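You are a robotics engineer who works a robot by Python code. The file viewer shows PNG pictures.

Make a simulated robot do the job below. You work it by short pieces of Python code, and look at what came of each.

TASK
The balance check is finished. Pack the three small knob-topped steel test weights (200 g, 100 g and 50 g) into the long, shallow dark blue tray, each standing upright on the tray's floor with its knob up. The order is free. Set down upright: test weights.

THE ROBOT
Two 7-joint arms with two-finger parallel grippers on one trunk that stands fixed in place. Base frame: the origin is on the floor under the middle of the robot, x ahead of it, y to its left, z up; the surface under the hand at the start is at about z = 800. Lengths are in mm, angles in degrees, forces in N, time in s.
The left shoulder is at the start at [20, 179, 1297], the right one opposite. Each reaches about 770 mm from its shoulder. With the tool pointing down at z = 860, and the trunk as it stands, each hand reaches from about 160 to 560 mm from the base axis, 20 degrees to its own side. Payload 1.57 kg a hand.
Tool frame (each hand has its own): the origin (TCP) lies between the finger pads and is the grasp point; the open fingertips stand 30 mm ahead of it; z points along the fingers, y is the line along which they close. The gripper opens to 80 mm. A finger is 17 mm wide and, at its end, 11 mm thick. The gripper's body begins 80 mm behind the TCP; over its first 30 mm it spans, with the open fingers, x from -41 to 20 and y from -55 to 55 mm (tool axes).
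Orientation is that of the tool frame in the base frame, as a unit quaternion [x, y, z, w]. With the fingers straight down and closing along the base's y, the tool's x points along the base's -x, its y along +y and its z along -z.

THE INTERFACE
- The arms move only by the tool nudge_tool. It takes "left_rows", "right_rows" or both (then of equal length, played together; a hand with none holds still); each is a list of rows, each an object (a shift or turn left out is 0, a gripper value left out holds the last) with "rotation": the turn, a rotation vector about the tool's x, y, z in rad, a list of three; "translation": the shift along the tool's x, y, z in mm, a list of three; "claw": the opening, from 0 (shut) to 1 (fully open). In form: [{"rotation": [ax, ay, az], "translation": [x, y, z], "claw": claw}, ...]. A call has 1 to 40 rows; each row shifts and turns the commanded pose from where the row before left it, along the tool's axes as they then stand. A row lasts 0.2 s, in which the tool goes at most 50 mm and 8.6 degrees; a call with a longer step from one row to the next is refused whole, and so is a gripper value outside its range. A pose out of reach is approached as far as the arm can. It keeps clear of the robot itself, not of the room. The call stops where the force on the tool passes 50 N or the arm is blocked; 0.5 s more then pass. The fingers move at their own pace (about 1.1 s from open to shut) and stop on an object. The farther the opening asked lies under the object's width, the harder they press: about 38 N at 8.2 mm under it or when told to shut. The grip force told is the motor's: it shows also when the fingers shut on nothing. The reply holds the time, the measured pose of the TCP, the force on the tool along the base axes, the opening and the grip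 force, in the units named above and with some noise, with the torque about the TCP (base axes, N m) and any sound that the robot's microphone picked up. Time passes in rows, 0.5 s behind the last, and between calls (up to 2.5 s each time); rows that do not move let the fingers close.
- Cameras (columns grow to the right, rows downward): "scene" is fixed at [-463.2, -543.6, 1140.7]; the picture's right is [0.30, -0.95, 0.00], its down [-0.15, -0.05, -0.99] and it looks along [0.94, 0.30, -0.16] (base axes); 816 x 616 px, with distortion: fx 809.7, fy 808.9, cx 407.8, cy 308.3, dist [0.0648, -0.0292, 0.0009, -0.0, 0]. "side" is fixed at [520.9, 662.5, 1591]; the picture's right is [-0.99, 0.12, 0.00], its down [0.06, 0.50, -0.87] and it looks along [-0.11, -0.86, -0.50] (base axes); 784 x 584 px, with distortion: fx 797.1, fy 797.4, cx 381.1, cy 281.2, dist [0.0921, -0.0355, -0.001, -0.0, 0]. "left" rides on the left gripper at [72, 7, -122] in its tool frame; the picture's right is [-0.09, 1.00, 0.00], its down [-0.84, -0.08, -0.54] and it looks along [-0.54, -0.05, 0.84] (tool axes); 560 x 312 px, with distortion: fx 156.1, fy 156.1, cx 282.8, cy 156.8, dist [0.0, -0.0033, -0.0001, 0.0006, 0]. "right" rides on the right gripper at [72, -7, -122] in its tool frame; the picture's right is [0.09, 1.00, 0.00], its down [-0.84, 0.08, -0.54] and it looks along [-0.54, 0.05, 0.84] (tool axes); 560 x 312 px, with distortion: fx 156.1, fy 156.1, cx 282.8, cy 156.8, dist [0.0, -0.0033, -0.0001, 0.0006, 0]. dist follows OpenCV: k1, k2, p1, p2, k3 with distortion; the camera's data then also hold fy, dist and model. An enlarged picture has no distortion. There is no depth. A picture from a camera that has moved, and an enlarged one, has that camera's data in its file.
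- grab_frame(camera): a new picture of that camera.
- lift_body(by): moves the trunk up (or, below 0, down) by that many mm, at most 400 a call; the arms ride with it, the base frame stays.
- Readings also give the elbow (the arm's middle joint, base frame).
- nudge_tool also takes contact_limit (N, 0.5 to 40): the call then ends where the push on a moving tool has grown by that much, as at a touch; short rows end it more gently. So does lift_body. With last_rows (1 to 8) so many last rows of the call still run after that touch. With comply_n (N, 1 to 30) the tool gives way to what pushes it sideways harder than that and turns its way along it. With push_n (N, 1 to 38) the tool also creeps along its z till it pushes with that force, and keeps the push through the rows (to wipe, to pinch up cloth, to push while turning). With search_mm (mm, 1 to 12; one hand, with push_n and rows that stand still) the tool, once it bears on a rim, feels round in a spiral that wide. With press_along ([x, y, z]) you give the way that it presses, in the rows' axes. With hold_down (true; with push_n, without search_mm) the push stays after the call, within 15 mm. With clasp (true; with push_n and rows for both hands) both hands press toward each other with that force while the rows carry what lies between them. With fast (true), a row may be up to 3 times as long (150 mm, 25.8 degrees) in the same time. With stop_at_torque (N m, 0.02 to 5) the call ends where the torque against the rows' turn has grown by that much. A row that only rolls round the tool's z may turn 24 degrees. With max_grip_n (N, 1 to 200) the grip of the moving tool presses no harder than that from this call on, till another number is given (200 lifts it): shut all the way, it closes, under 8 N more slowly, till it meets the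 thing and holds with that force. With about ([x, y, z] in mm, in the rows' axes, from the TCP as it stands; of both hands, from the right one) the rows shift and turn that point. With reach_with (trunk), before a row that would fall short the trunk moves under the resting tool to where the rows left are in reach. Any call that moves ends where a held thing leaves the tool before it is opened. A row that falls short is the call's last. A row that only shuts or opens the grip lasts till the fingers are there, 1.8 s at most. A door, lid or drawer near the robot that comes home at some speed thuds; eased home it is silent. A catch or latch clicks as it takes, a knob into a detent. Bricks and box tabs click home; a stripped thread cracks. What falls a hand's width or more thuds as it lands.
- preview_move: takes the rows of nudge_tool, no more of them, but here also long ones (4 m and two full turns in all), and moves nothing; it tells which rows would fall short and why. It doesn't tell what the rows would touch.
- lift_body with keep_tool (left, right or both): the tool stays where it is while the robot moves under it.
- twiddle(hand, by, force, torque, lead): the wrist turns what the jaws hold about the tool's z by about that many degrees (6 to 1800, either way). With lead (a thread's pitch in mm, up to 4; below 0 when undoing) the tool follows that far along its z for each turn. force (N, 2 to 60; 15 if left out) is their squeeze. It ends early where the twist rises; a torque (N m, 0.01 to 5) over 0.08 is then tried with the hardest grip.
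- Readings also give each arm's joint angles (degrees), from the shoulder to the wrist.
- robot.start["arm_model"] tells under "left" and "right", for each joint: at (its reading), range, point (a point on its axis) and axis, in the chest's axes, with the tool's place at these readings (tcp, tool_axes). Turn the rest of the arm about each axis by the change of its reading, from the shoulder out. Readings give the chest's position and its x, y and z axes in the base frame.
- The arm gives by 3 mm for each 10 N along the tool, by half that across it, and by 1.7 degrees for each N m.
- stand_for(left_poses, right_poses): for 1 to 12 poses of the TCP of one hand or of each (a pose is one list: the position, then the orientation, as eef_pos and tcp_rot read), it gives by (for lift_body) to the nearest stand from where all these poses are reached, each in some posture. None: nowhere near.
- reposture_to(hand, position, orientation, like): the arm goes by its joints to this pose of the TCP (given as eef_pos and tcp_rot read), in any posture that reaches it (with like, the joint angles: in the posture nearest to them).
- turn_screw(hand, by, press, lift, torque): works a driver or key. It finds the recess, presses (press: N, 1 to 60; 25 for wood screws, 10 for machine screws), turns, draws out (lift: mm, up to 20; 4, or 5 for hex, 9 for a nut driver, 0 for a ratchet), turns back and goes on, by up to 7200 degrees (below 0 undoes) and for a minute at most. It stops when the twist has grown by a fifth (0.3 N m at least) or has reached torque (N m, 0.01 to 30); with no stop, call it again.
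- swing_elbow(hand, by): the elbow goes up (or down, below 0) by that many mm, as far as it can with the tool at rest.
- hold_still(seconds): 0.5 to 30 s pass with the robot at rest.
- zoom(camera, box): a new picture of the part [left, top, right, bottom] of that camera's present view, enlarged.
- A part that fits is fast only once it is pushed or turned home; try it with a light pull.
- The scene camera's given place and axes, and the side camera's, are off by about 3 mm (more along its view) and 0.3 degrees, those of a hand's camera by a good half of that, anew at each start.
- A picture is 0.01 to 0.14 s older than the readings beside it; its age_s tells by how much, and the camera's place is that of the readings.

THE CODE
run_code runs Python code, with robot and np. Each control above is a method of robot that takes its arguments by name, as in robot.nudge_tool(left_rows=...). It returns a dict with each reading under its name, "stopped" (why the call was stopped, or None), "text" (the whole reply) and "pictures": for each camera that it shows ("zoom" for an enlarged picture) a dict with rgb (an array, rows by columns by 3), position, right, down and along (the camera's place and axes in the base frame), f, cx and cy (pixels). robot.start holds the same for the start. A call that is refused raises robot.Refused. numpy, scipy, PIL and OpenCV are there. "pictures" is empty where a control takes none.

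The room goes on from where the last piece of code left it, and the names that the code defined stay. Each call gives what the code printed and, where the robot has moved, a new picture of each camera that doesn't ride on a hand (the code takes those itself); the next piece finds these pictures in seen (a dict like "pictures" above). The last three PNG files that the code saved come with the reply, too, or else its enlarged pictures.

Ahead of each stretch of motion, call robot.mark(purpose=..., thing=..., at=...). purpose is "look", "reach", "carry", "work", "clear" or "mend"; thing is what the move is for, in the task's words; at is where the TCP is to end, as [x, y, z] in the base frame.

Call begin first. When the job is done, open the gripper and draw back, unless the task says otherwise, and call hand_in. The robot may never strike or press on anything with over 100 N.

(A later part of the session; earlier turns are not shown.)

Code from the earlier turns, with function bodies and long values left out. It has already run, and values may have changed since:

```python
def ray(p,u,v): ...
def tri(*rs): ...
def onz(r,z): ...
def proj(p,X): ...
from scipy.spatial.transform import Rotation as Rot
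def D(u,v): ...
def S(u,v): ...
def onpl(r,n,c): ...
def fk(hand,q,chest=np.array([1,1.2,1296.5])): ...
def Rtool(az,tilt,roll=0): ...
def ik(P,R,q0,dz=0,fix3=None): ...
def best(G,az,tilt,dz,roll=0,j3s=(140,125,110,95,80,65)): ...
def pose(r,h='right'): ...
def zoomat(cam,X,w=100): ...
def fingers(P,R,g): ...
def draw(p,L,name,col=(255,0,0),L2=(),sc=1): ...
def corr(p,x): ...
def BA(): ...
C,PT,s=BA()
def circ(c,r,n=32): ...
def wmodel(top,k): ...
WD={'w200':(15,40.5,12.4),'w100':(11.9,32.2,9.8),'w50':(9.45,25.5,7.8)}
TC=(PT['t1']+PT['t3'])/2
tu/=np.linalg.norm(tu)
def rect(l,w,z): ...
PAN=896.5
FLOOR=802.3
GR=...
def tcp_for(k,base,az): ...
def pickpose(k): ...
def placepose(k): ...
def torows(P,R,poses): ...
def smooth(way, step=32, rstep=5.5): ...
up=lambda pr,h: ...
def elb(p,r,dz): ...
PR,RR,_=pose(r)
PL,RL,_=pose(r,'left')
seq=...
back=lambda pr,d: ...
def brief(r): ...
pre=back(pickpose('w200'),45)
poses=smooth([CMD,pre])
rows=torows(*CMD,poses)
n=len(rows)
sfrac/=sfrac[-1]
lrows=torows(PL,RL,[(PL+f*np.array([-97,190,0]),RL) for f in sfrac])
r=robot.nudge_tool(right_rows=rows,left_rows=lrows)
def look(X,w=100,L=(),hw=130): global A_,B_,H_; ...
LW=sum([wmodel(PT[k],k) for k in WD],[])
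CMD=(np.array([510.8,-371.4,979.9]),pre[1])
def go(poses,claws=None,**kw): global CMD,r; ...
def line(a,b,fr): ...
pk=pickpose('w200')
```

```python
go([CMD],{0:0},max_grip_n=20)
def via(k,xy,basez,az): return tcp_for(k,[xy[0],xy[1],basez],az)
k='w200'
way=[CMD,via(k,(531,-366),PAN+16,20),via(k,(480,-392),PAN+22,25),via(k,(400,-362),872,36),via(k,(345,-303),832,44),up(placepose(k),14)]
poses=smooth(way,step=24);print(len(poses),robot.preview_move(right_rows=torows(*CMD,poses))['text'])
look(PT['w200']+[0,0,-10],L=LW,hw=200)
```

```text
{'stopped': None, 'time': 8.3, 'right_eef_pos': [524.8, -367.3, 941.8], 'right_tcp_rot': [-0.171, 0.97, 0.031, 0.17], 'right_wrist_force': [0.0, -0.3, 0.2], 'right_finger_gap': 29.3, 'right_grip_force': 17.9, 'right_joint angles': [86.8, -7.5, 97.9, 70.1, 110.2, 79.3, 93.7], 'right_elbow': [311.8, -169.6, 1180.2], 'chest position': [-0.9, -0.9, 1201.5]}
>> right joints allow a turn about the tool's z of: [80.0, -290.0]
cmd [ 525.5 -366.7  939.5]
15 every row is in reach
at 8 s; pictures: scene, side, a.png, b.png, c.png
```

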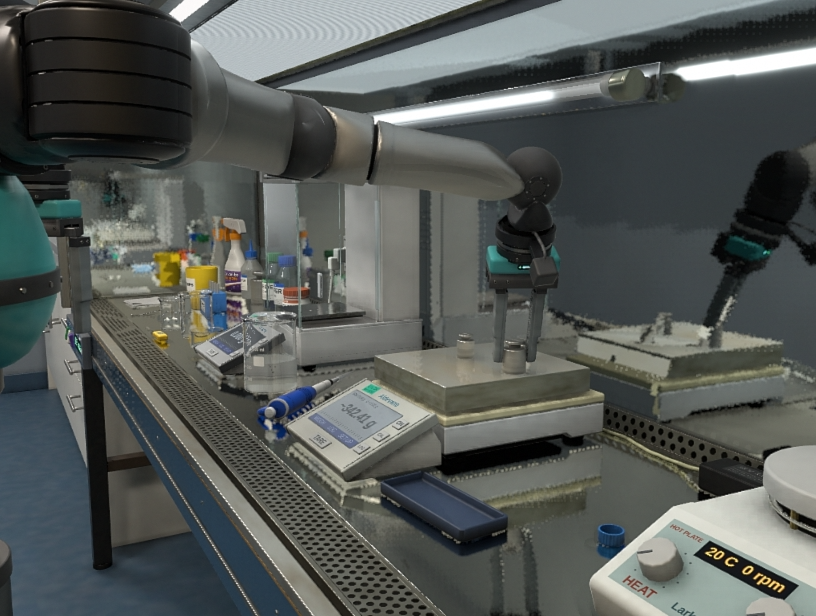

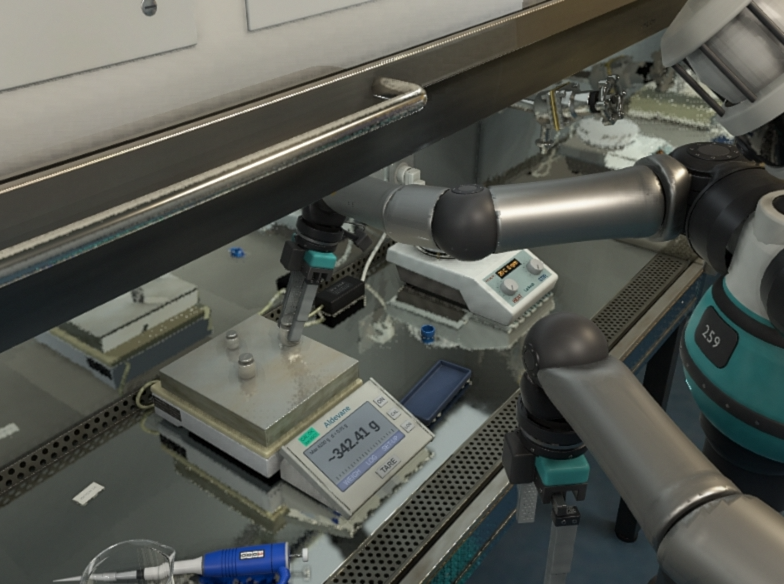

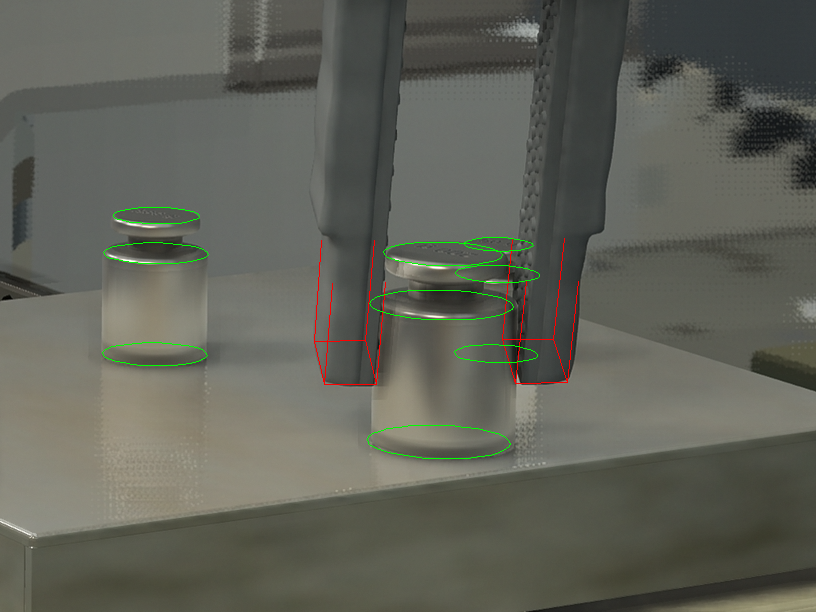

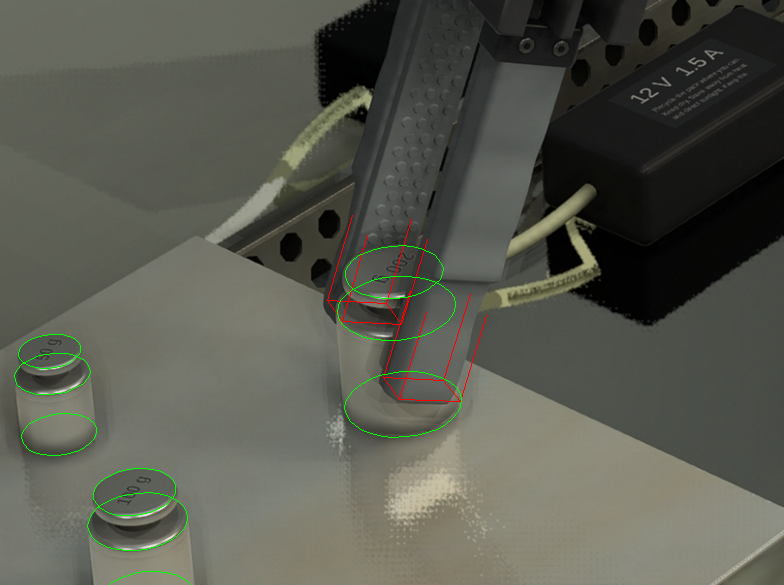

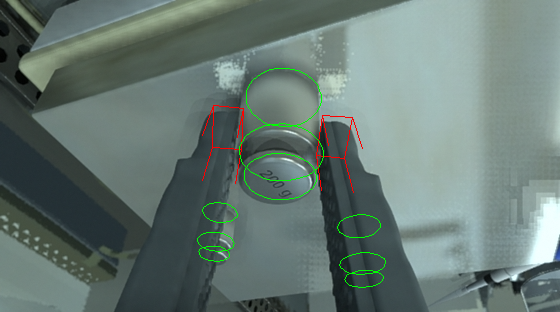

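```python
print([p.round().tolist() for p,_ in poses])
robot.mark(purpose="carry",thing="200 g test weight",at=placepose(k)[0].round().tolist())
go(poses)
LT2=rect(141,51,812)+rect(141,51,FLOOR)
def target(k,h=0):
    c=TC+GR[k]['s']*tu;return wmodel([c[0],c[1],FLOOR+WD[k][1]+h],k)
def tpos(k):
    c=TC+GR[k]['s']*tu;return np.array([c[0],c[1],FLOOR+20])
look(tpos(k),L=LT2+target(k,14),hw=220)
```

```text
[[525.0, -367.0, 946.0], [523.0, -369.0, 956.0], [508.0, -380.0, 960.0], [484.0, -393.0, 961.0], [464.0, -395.0, 960.0], [445.0, -390.0, 952.0], [426.0, -383.0, 940.0], [408.0, -374.0, 925.0], [392.0, -365.0, 914.0], [376.0, -352.0, 904.0], [361.0, -336.0, 896.0], [348.0, -320.0, 886.0], [339.0, -308.0, 874.0], [335.0, -302.0, 864.0], [334.0, -300.0, 859.0]]
{'stopped': None, 'time': 11.8, 'right_eef_pos': [334.2, -299.7, 858.4], 'right_tcp_rot': [-0.377, 0.91, 0.067, 0.159], 'right_wrist_force': [-0.1, -1.0, -0.6], 'right_finger_gap': 29.2, 'right_grip_force': 18.0, 'right_joint angles': [83.6, -20.6, 113.8, 115.6, 118.8, 86.2, 33.2], 'right_elbow': [298.0, -98.5, 1160.0], 'chest position': [-0.1, 0.2, 1201.2]}
>> right joints allow a turn about the tool's z of: [150.0, -210.0]
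cmd [ 333.9 -300.2  859.3]
at 12 s; pictures: scene, side, a.png, b.png, c.png
```

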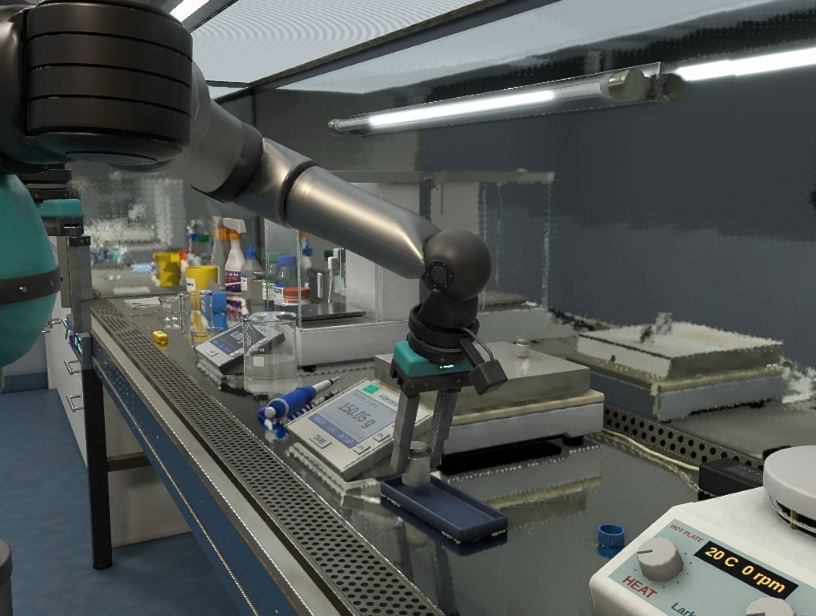

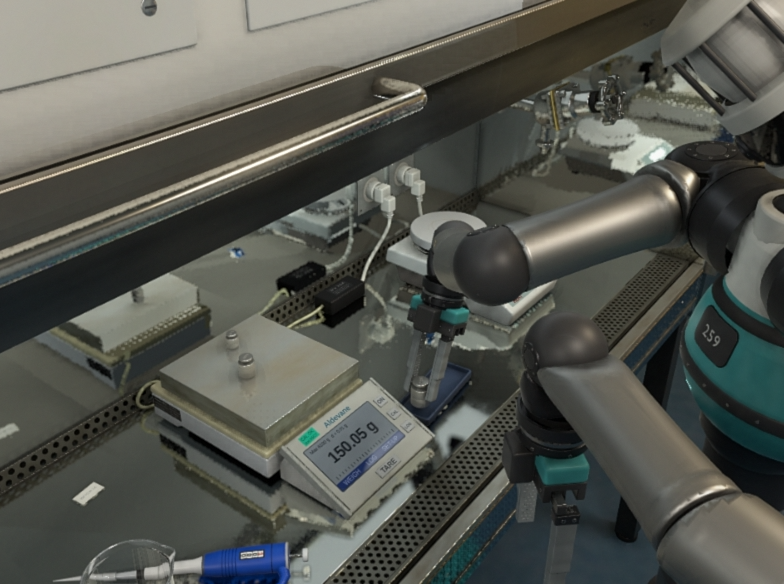

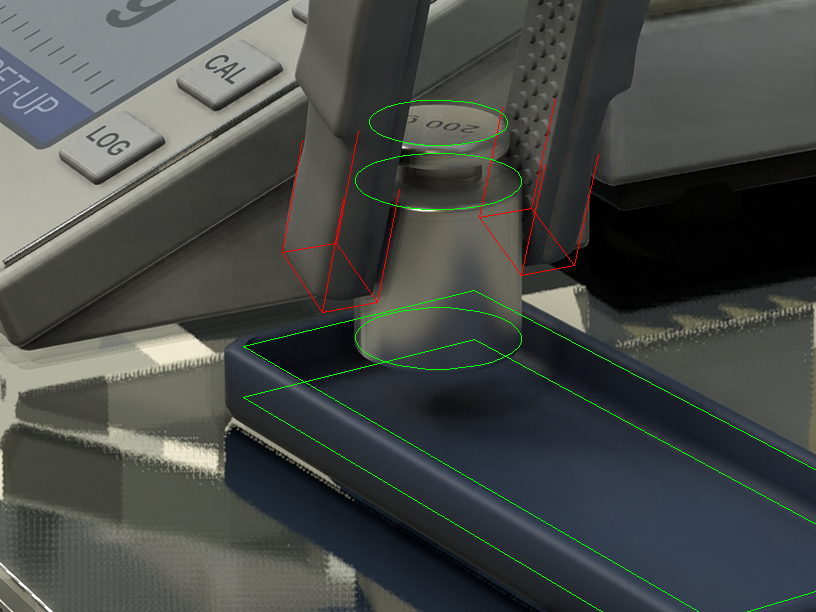

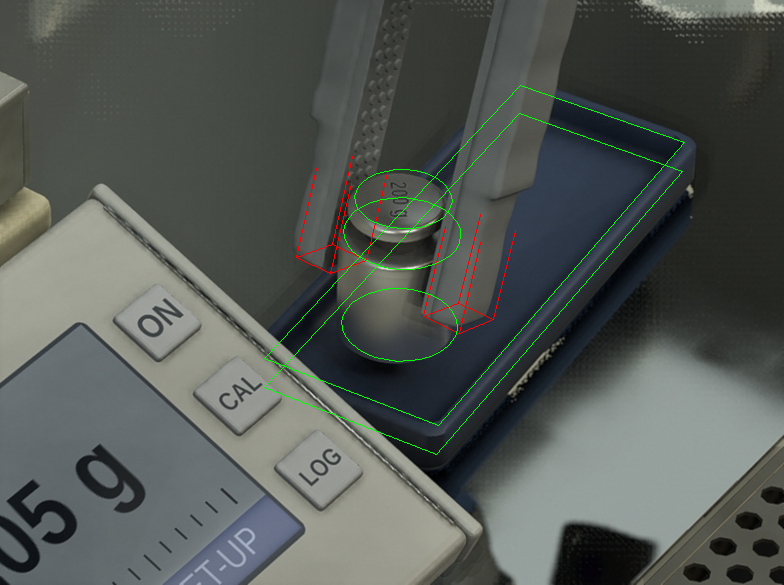

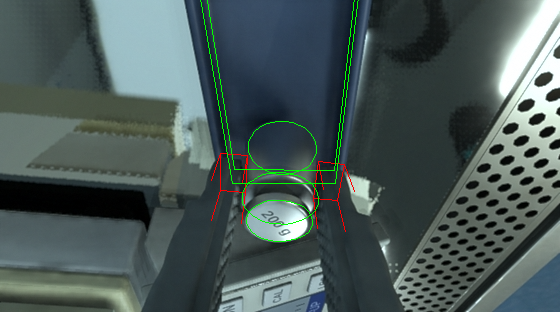

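```python
st=CMD
go([up(st,-d) for d in (4,8,10.5,12,13,14,15,16,17,18)],contact_limit=3)
look(tpos(k),L=LT2+target(k,0),hw=220)
```

```text
{'stopped': "stopped in row 7 (right hand): the force on the tool changed by as much as was asked; the commanded pose now lies on the row's line, as far along as the tool got", 'time': 13.6, 'right_eef_pos': [333.0, -302.1, 848.1], 'right_tcp_rot': [-0.376, 0.91, 0.069, 0.158], 'right_wrist_force': [-0.1, 1.1, -1.8], 'right_finger_gap': 29.2, 'right_grip_force': 17.4, 'right_joint angles': [84.8, -18.7, 117.7, 114.0, 118.7, 82.5, 31.6], 'right_elbow': [303.2, -111.9, 1163.9], 'chest position': [-0.6, 0.5, 1203.0]}
>> right joints allow a turn about the tool's z of: [150.0, -210.0]
>> stopped in row 7 (right hand): the force on the tool changed by as much as was asked; the commanded pose now lies on the row's line, as far along as the tool got
cmd [ 333.9 -300.2  841.3]
at 14 s; pictures: scene, side, a.png, b.png, c.png
```

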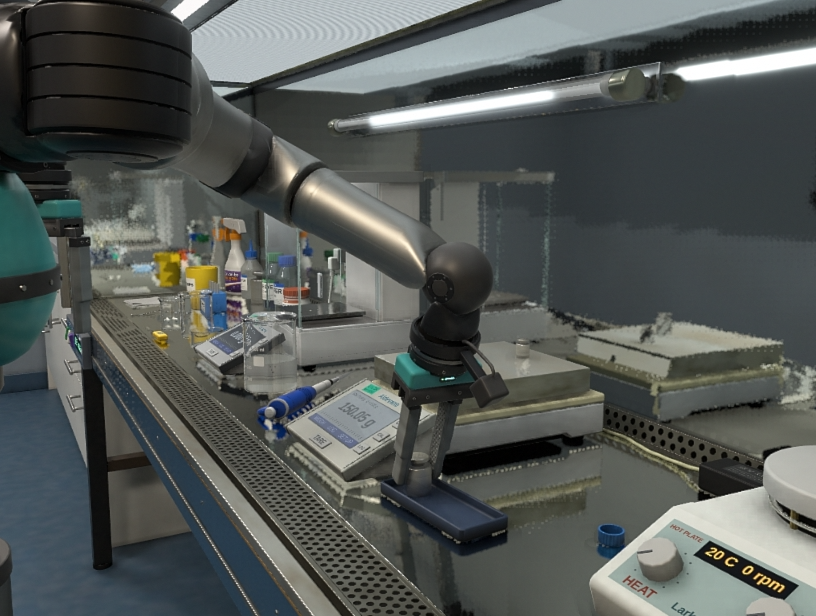

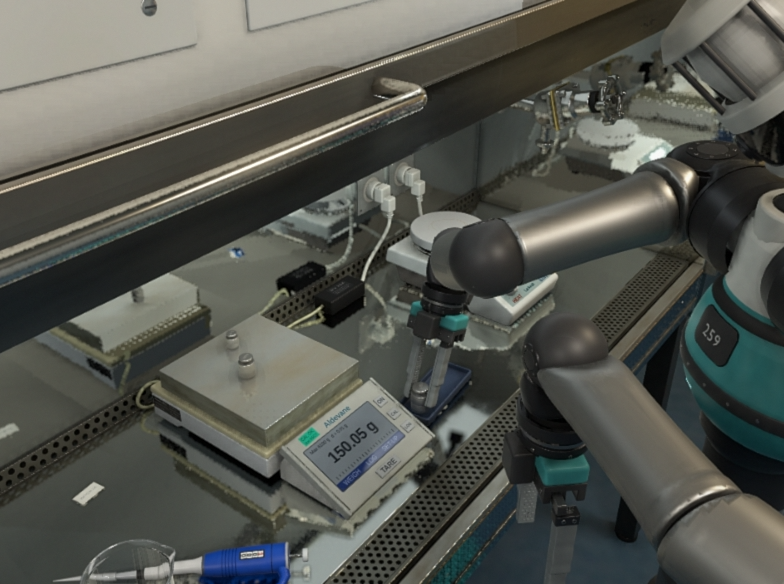

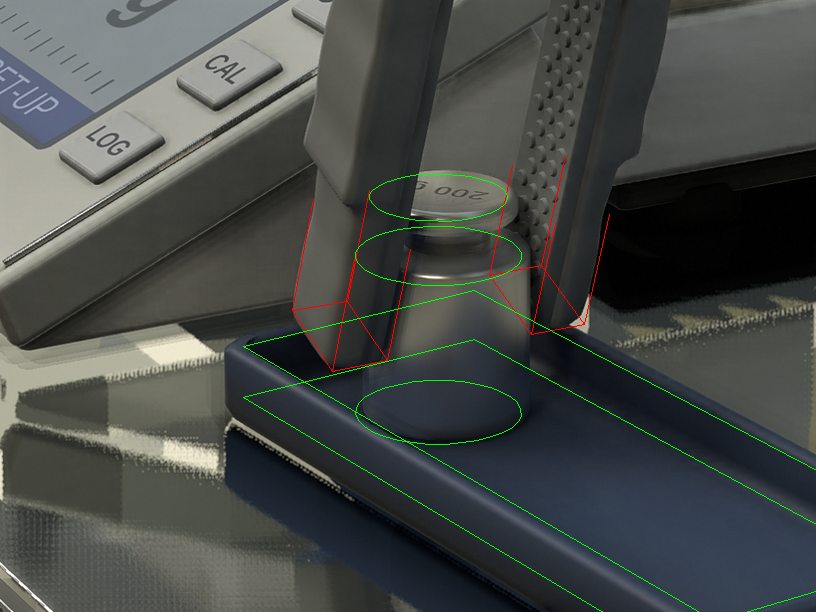

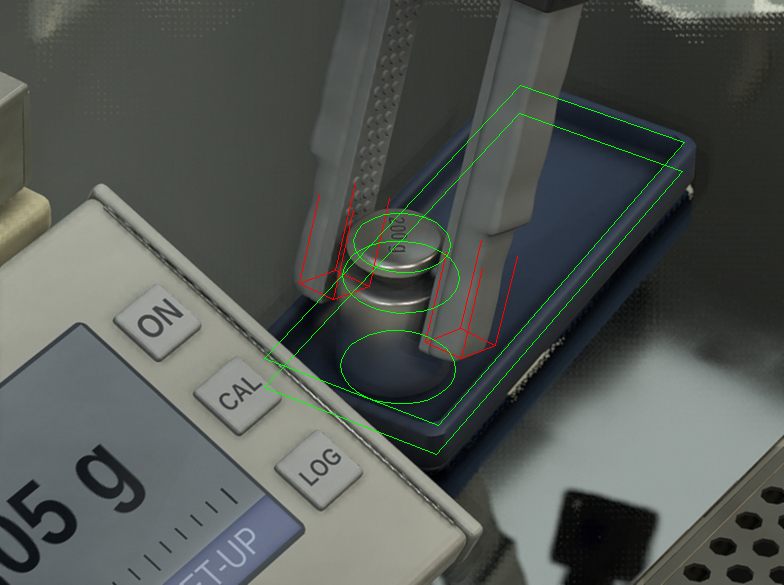

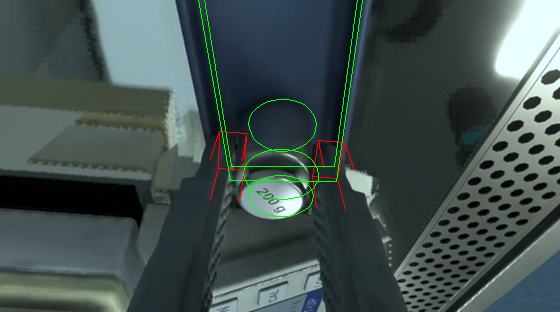

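```python
FLOOR=803.0
CMD=(np.array([333.5,-301.0,847.8]),st[1])
s0=up(CMD,-0.7)
robot.mark(purpose="clear",thing="200 g test weight",at=up(s0,36)[0].round().tolist())
go([s0,s0,up(s0,7),up(s0,21),up(s0,36)],{1:42})
k='w100'
pre=back(pickpose(k),38)
way=[CMD,(np.array([385,-345,935.]),Rtool(32,20)),(np.array([470,-330,978.]),Rtool(14,19)),pre]
poses=smooth(way);print([p.round().tolist() for p,_ in poses],robot.preview_move(right_rows=torows(*CMD,poses))['text'])
look(tpos('w200'),L=LT2+target('w200',0),hw=220)
```

```text
{'stopped': None, 'time': 15.2, 'right_eef_pos': [333.7, -300.3, 882.8], 'right_tcp_rot': [-0.376, 0.91, 0.066, 0.161], 'right_wrist_force': [0.0, 0.2, -0.2], 'right_finger_gap': 42.1, 'right_grip_force': 0.0, 'right_joint angles': [92.8, -19.0, 117.7, 118.6, 112.2, 82.3, 30.5], 'right_elbow': [304.2, -108.3, 1199.8], 'chest position': [0.3, -0.5, 1196.4]}
>> right joints allow a turn about the tool's z of: [150.0, -210.0]
cmd [ 333.5 -301.   883.1]
[[337.0, -307.0, 888.0], [347.0, -320.0, 900.0], [364.0, -337.0, 917.0], [383.0, -345.0, 933.0], [404.0, -344.0, 949.0], [427.0, -340.0, 964.0], [452.0, -334.0, 975.0], [477.0, -328.0, 978.0], [503.0, -320.0, 978.0], [530.0, -309.0, 977.0], [555.0, -297.0, 976.0], [572.0, -288.0, 975.0], [578.0, -285.0, 975.0]] every row is in reach
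at 15 s; pictures: scene, side, a.png, b.png, c.png
```

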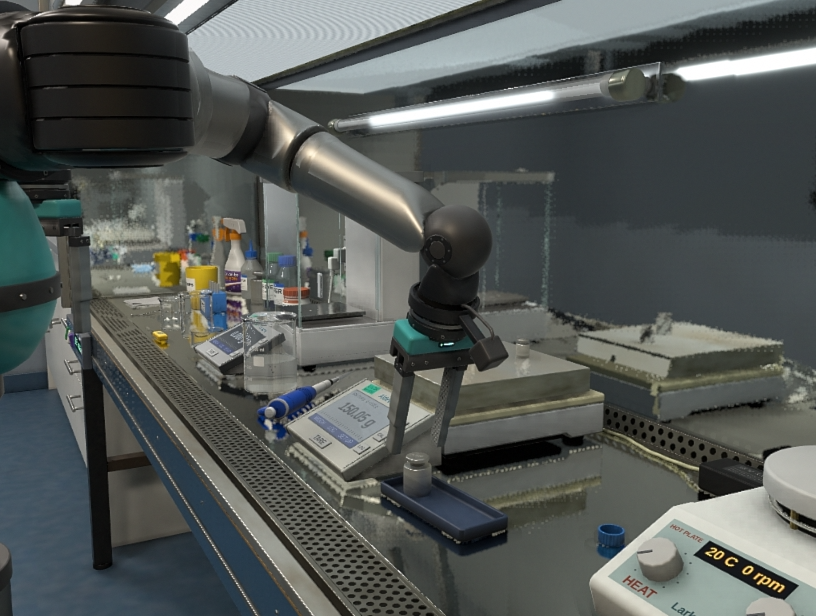

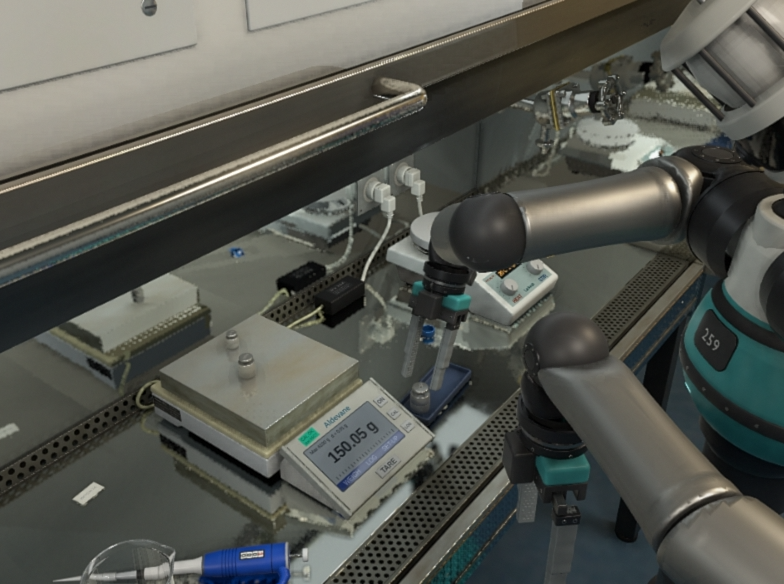

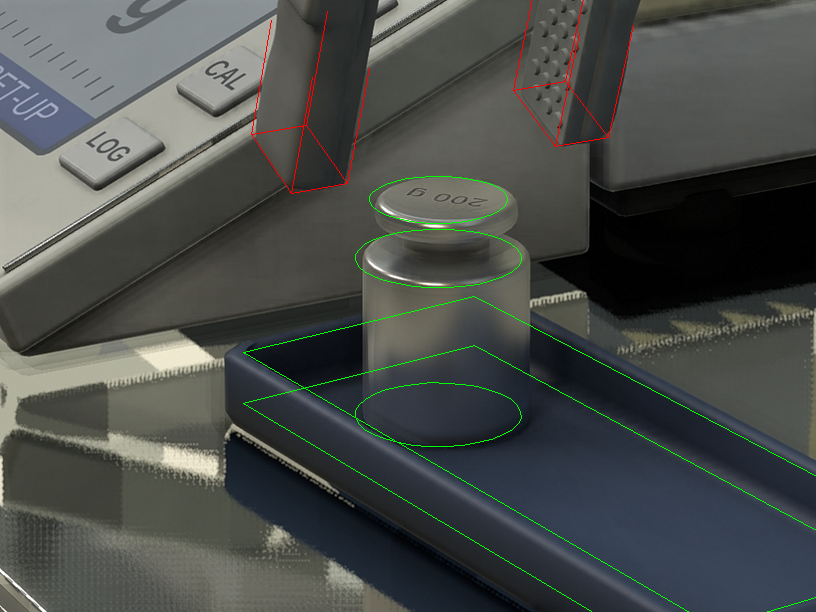

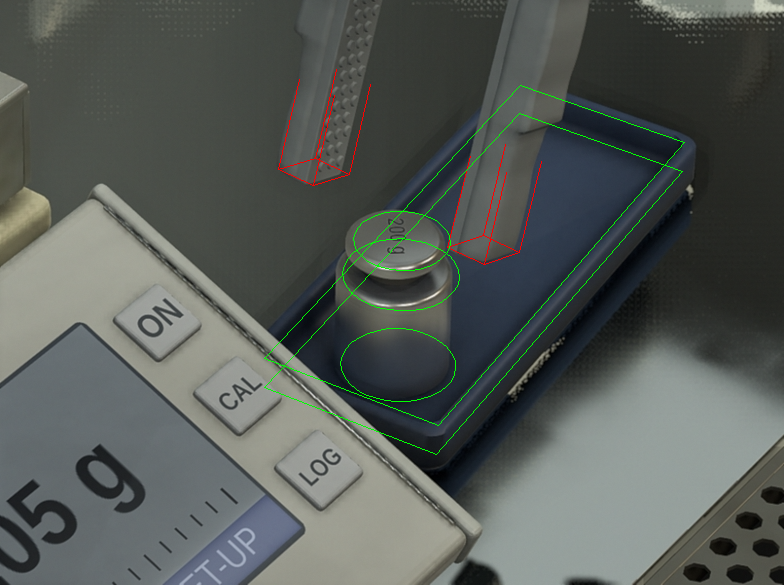

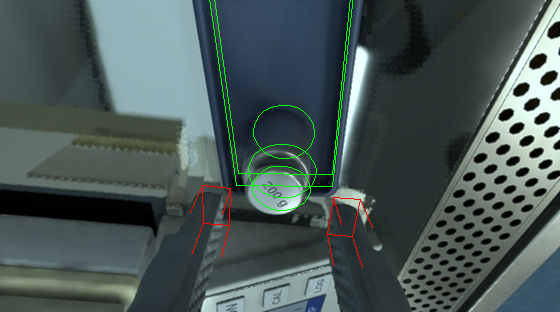

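```python
robot.mark(purpose="reach",thing="100 g test weight",at=pickpose(k)[0].round().tolist())
go(poses)
LW=sum([wmodel(PT[j],j) for j in ('w100','w50')],[])
look(PT[k]+[0,0,3],L=LW,hw=200)
```

```text
{'stopped': None, 'time': 18.2, 'right_eef_pos': [579.5, -284.9, 974.2], 'right_tcp_rot': [0.043, 0.987, -0.007, 0.155], 'right_wrist_force': [0.1, 0.4, 0.1], 'right_finger_gap': 42.1, 'right_grip_force': 0.0, 'right_joint angles': [94.9, -18.3, 104.6, 63.8, 92.0, 66.8, 137.5], 'right_elbow': [305.1, -113.9, 1213.2], 'chest position': [0.4, -0.4, 1196.5]}
>> right joints allow a turn about the tool's z of: [30.0, -310.0]
cmd [ 577.6 -285.3  974.9]
at 18 s; pictures: scene, side, a.png, b.png, c.png
```

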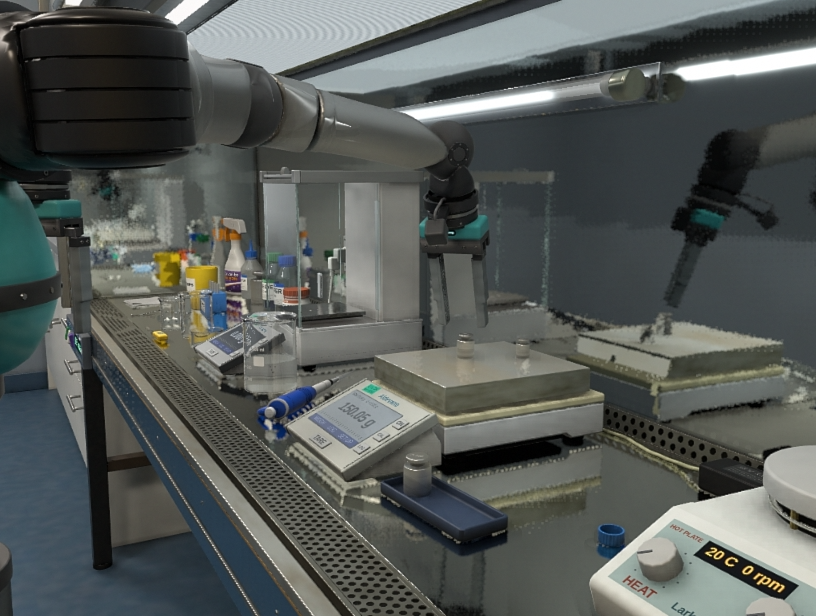

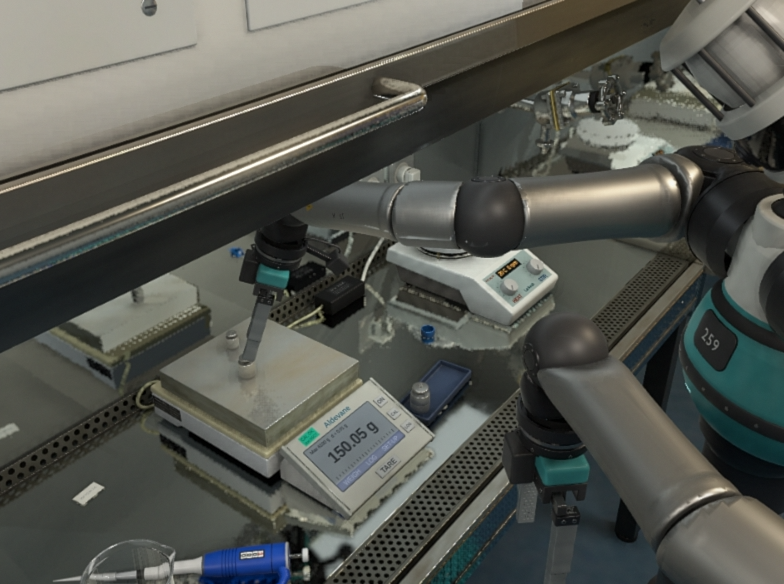

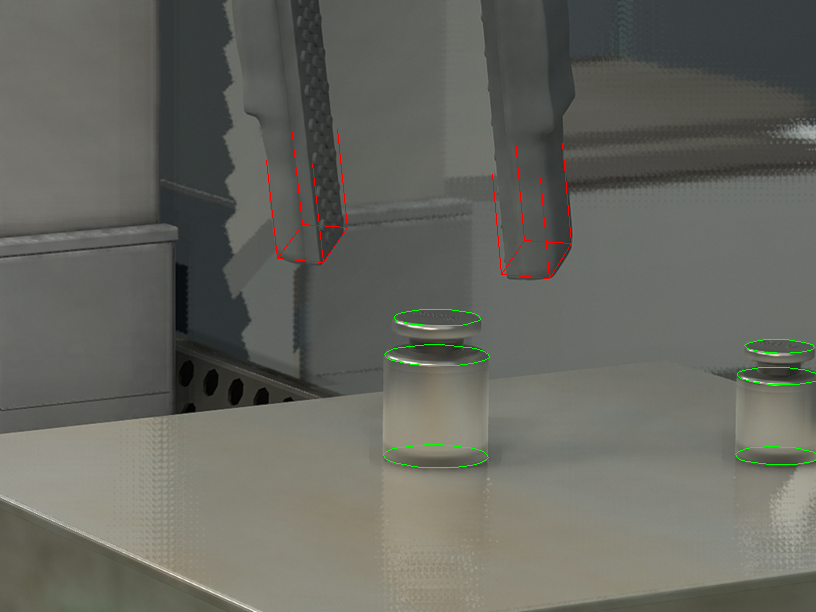

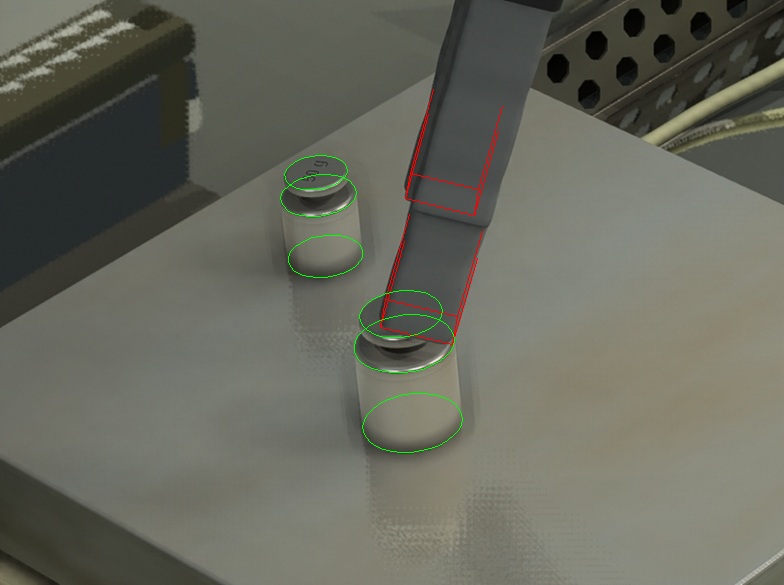

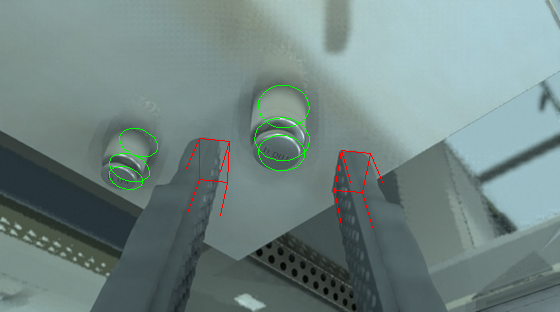

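```python
CMD=(CMD[0]+[1.0,0.3,0],CMD[1])
pk=pickpose(k)
go(line(CMD,pk,[.25,.55,.8,.94,1]))
if r['stopped'] is None and np.linalg.norm(pose(r)[0]-pk[0])<3.5:
    go([CMD],{0:0},max_grip_n=18)
way=[CMD,via(k,(594,-288),PAN+16,-5),via(k,(470,-345),PAN+24,0),via(k,(375,-385),874,3),via(k,(290,-368),832,5),up(placepose(k),14)]
poses=smooth(way,step=28);print([p.round().tolist() for p,_ in poses],robot.preview_move(right_rows=torows(*CMD,poses))['text'])
look(PT[k]+[0,0,-5],L=LW,hw=200)
```

```text
{'stopped': None, 'time': 19.5, 'right_eef_pos': [588.3, -286.1, 939.8], 'right_tcp_rot': [0.043, 0.987, -0.006, 0.156], 'right_wrist_force': [-0.1, 0.6, 0.4], 'right_finger_gap': 42.1, 'right_grip_force': 0.1, 'right_joint angles': [90.6, -15.6, 105.3, 58.0, 93.1, 63.5, 139.6], 'right_elbow': [308.1, -126.1, 1191.1], 'chest position': [0.4, -0.5, 1196.5]}
>> right joints allow a turn about the tool's z of: [30.0, -310.0]
cmd [ 589.3 -286.3  938.8]
{'stopped': None, 'time': 21.2, 'right_eef_pos': [588.6, -286.5, 939.9], 'right_tcp_rot': [0.042, 0.987, -0.006, 0.156], 'right_wrist_force': [0.0, -0.5, 0.1], 'right_finger_gap': 22.8, 'right_grip_force': 18.3, 'right_joint angles': [90.6, -15.5, 105.3, 57.9, 93.1, 63.5, 139.5], 'right_elbow': [309.4, -127.6, 1192.7], 'chest position': [0.4, -0.5, 1196.5]}
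>> right joints allow a turn about the tool's z of: [30.0, -310.0]
cmd [ 589.3 -286.3  938.8]
[[588.0, -287.0, 947.0], [584.0, -288.0, 956.0], [570.0, -294.0, 959.0], [546.0, -306.0, 961.0], [518.0, -319.0, 962.0], [489.0, -333.0, 963.0], [463.0, -345.0, 963.0], [441.0, -356.0, 959.0], [419.0, -368.0, 948.0], [398.0, -379.0, 935.0], [376.0, -385.0, 921.0], [353.0, -385.0, 910.0], [327.0, -380.0, 900.0], [302.0, -375.0, 889.0], [284.0, -369.0, 877.0], [277.0, -367.0, 865.0], [275.0, -366.0, 859.0]] every row is in reach
at 21 s; pictures: scene, side, a.png, b.png, c.png
```

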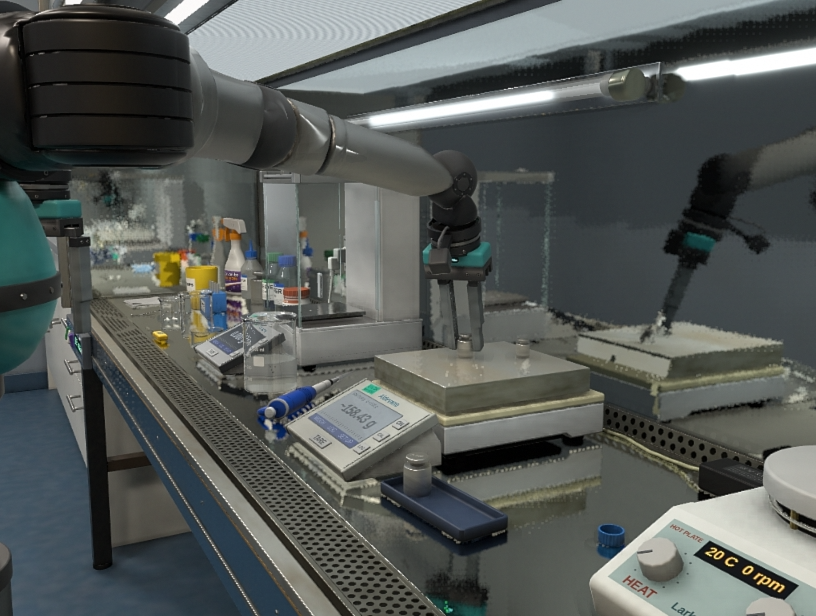

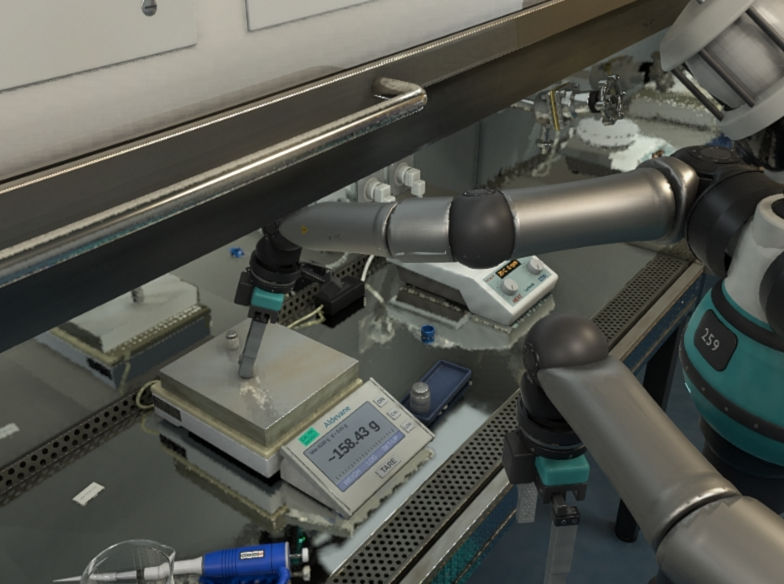

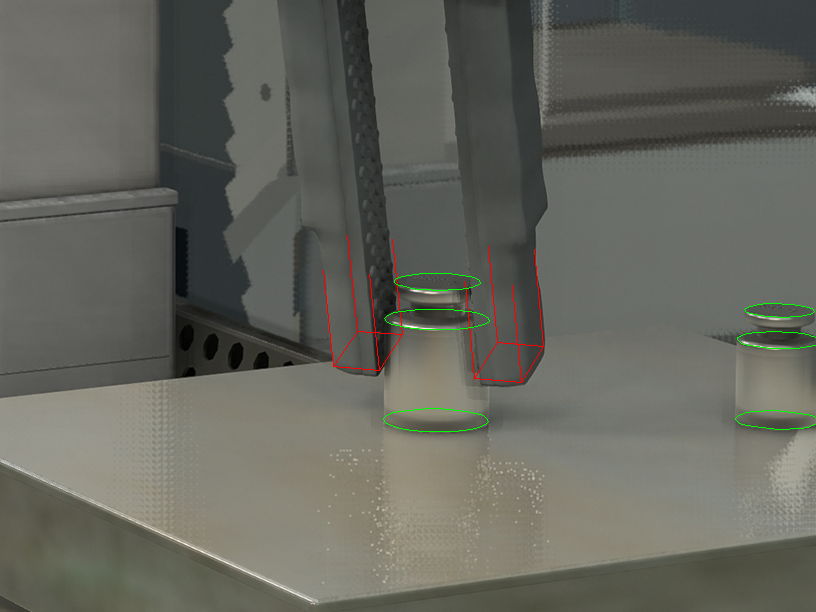

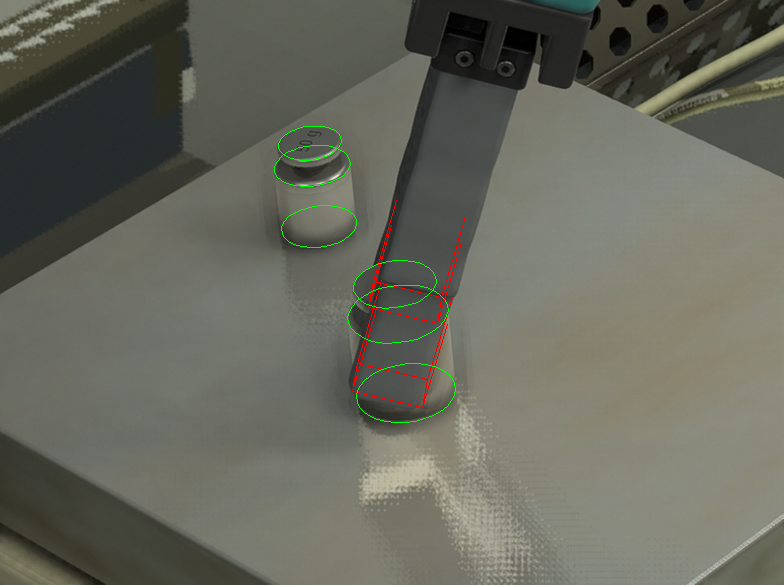

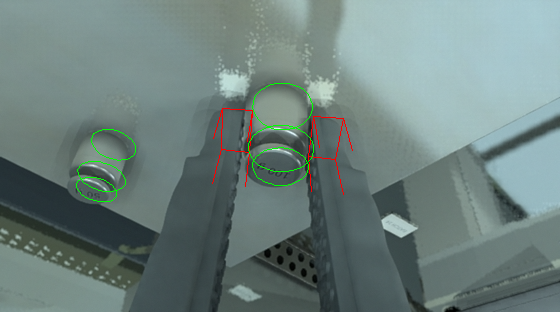

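```python
robot.mark(purpose="carry",thing="100 g test weight",at=placepose(k)[0].round().tolist())
go(poses)
LT2=rect(141,51,812)+rect(141,51,FLOOR)
look(tpos(k),L=LT2+target(k,14),hw=220)
```

```text
{'stopped': None, 'time': 25.1, 'right_eef_pos': [275.0, -366.1, 860.3], 'right_tcp_rot': [-0.043, 0.987, 0.006, 0.155], 'right_wrist_force': [0.1, -0.6, -1.2], 'right_finger_gap': 22.8, 'right_grip_force': 18.0, 'right_joint angles': [87.9, -11.5, 119.4, 126.6, 125.4, 78.5, 50.9], 'right_elbow': [308.6, -145.4, 1171.9], 'chest position': [-0.4, -0.3, 1195.7]}
>> right joints allow a turn about the tool's z of: [150.0, -160.0]
cmd [ 275.2 -365.6  859.3]
at 25 s; pictures: scene, side, a.png, b.png, c.png
```

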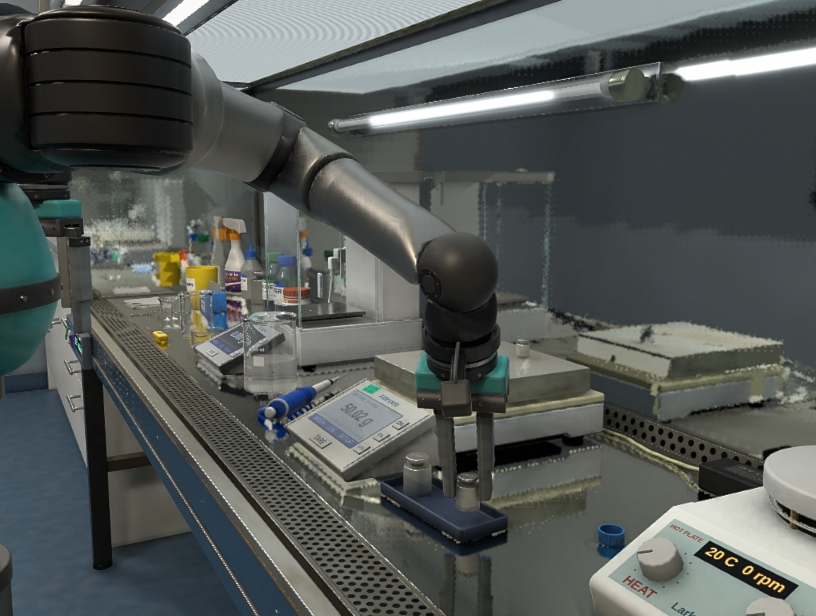

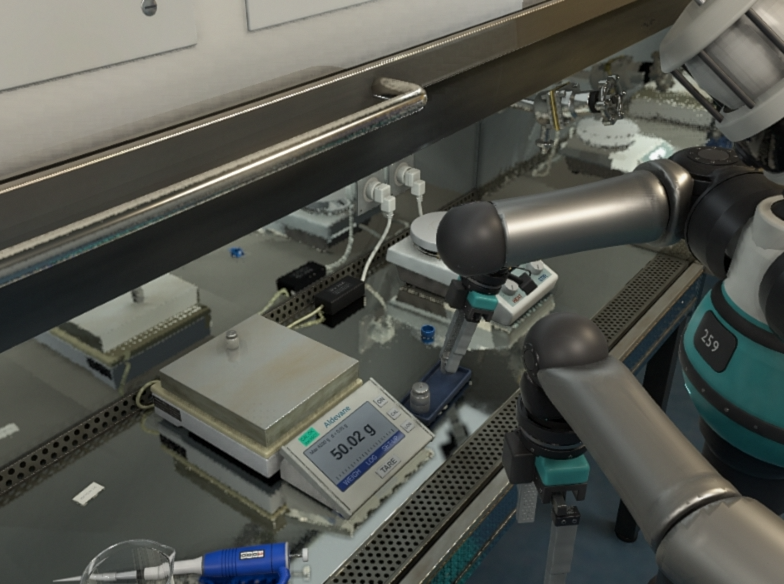

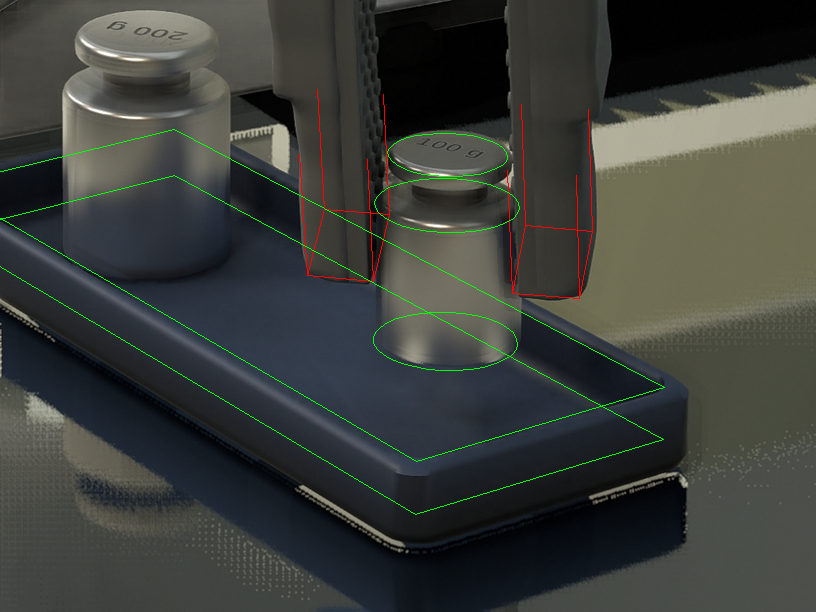

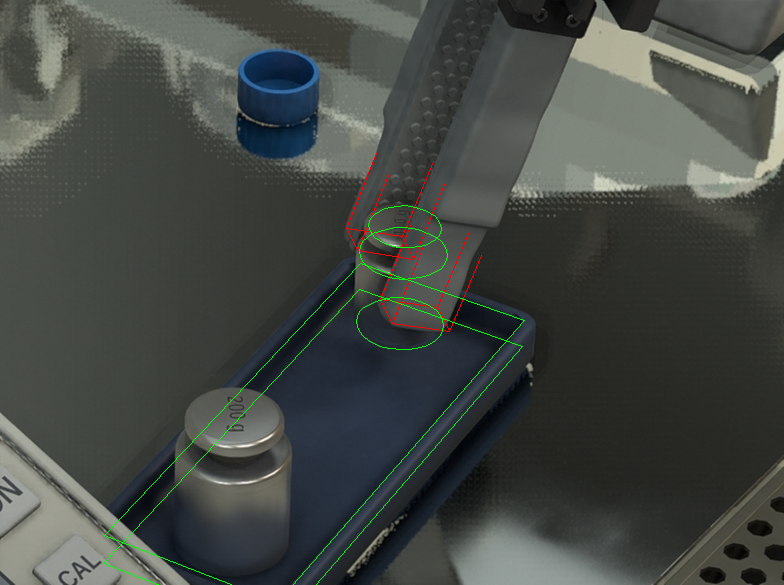

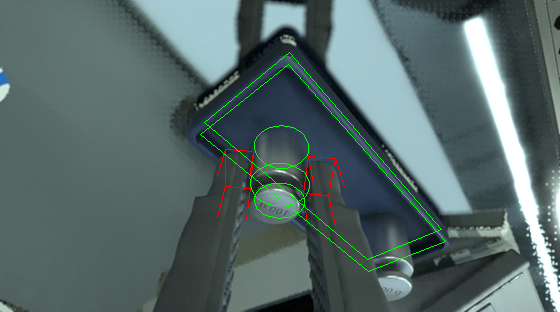

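```python
st=CMD
go([up(st,-d) for d in (4,8,11,12.5,13.5,14.5,15.5,16.5,17.5,18.5)],contact_limit=3)
look(tpos(k),L=LT2+target(k,0),hw=220)
```

```text
{'stopped': "stopped in row 9 (right hand): the force on the tool changed by as much as was asked; the commanded pose now lies on the row's line, as far along as the tool got", 'time': 27.3, 'right_eef_pos': [275.7, -365.2, 844.8], 'right_tcp_rot': [-0.043, 0.987, 0.006, 0.155], 'right_wrist_force': [-0.6, 0.0, -0.4], 'right_finger_gap': 22.8, 'right_grip_force': 17.9, 'right_joint angles': [86.0, -11.0, 121.0, 124.8, 127.7, 77.6, 50.8], 'right_elbow': [311.2, -146.8, 1161.9], 'chest position': [-0.4, -0.2, 1195.7]}
>> right joints allow a turn about the tool's z of: [150.0, -140.0]
>> stopped in row 9 (right hand): the force on the tool changed by as much as was asked; the commanded pose now lies on the row's line, as far along as the tool got
cmd [ 275.2 -365.6  840.8]
at 27 s; pictures: scene, side, a.png, b.png, c.png
```

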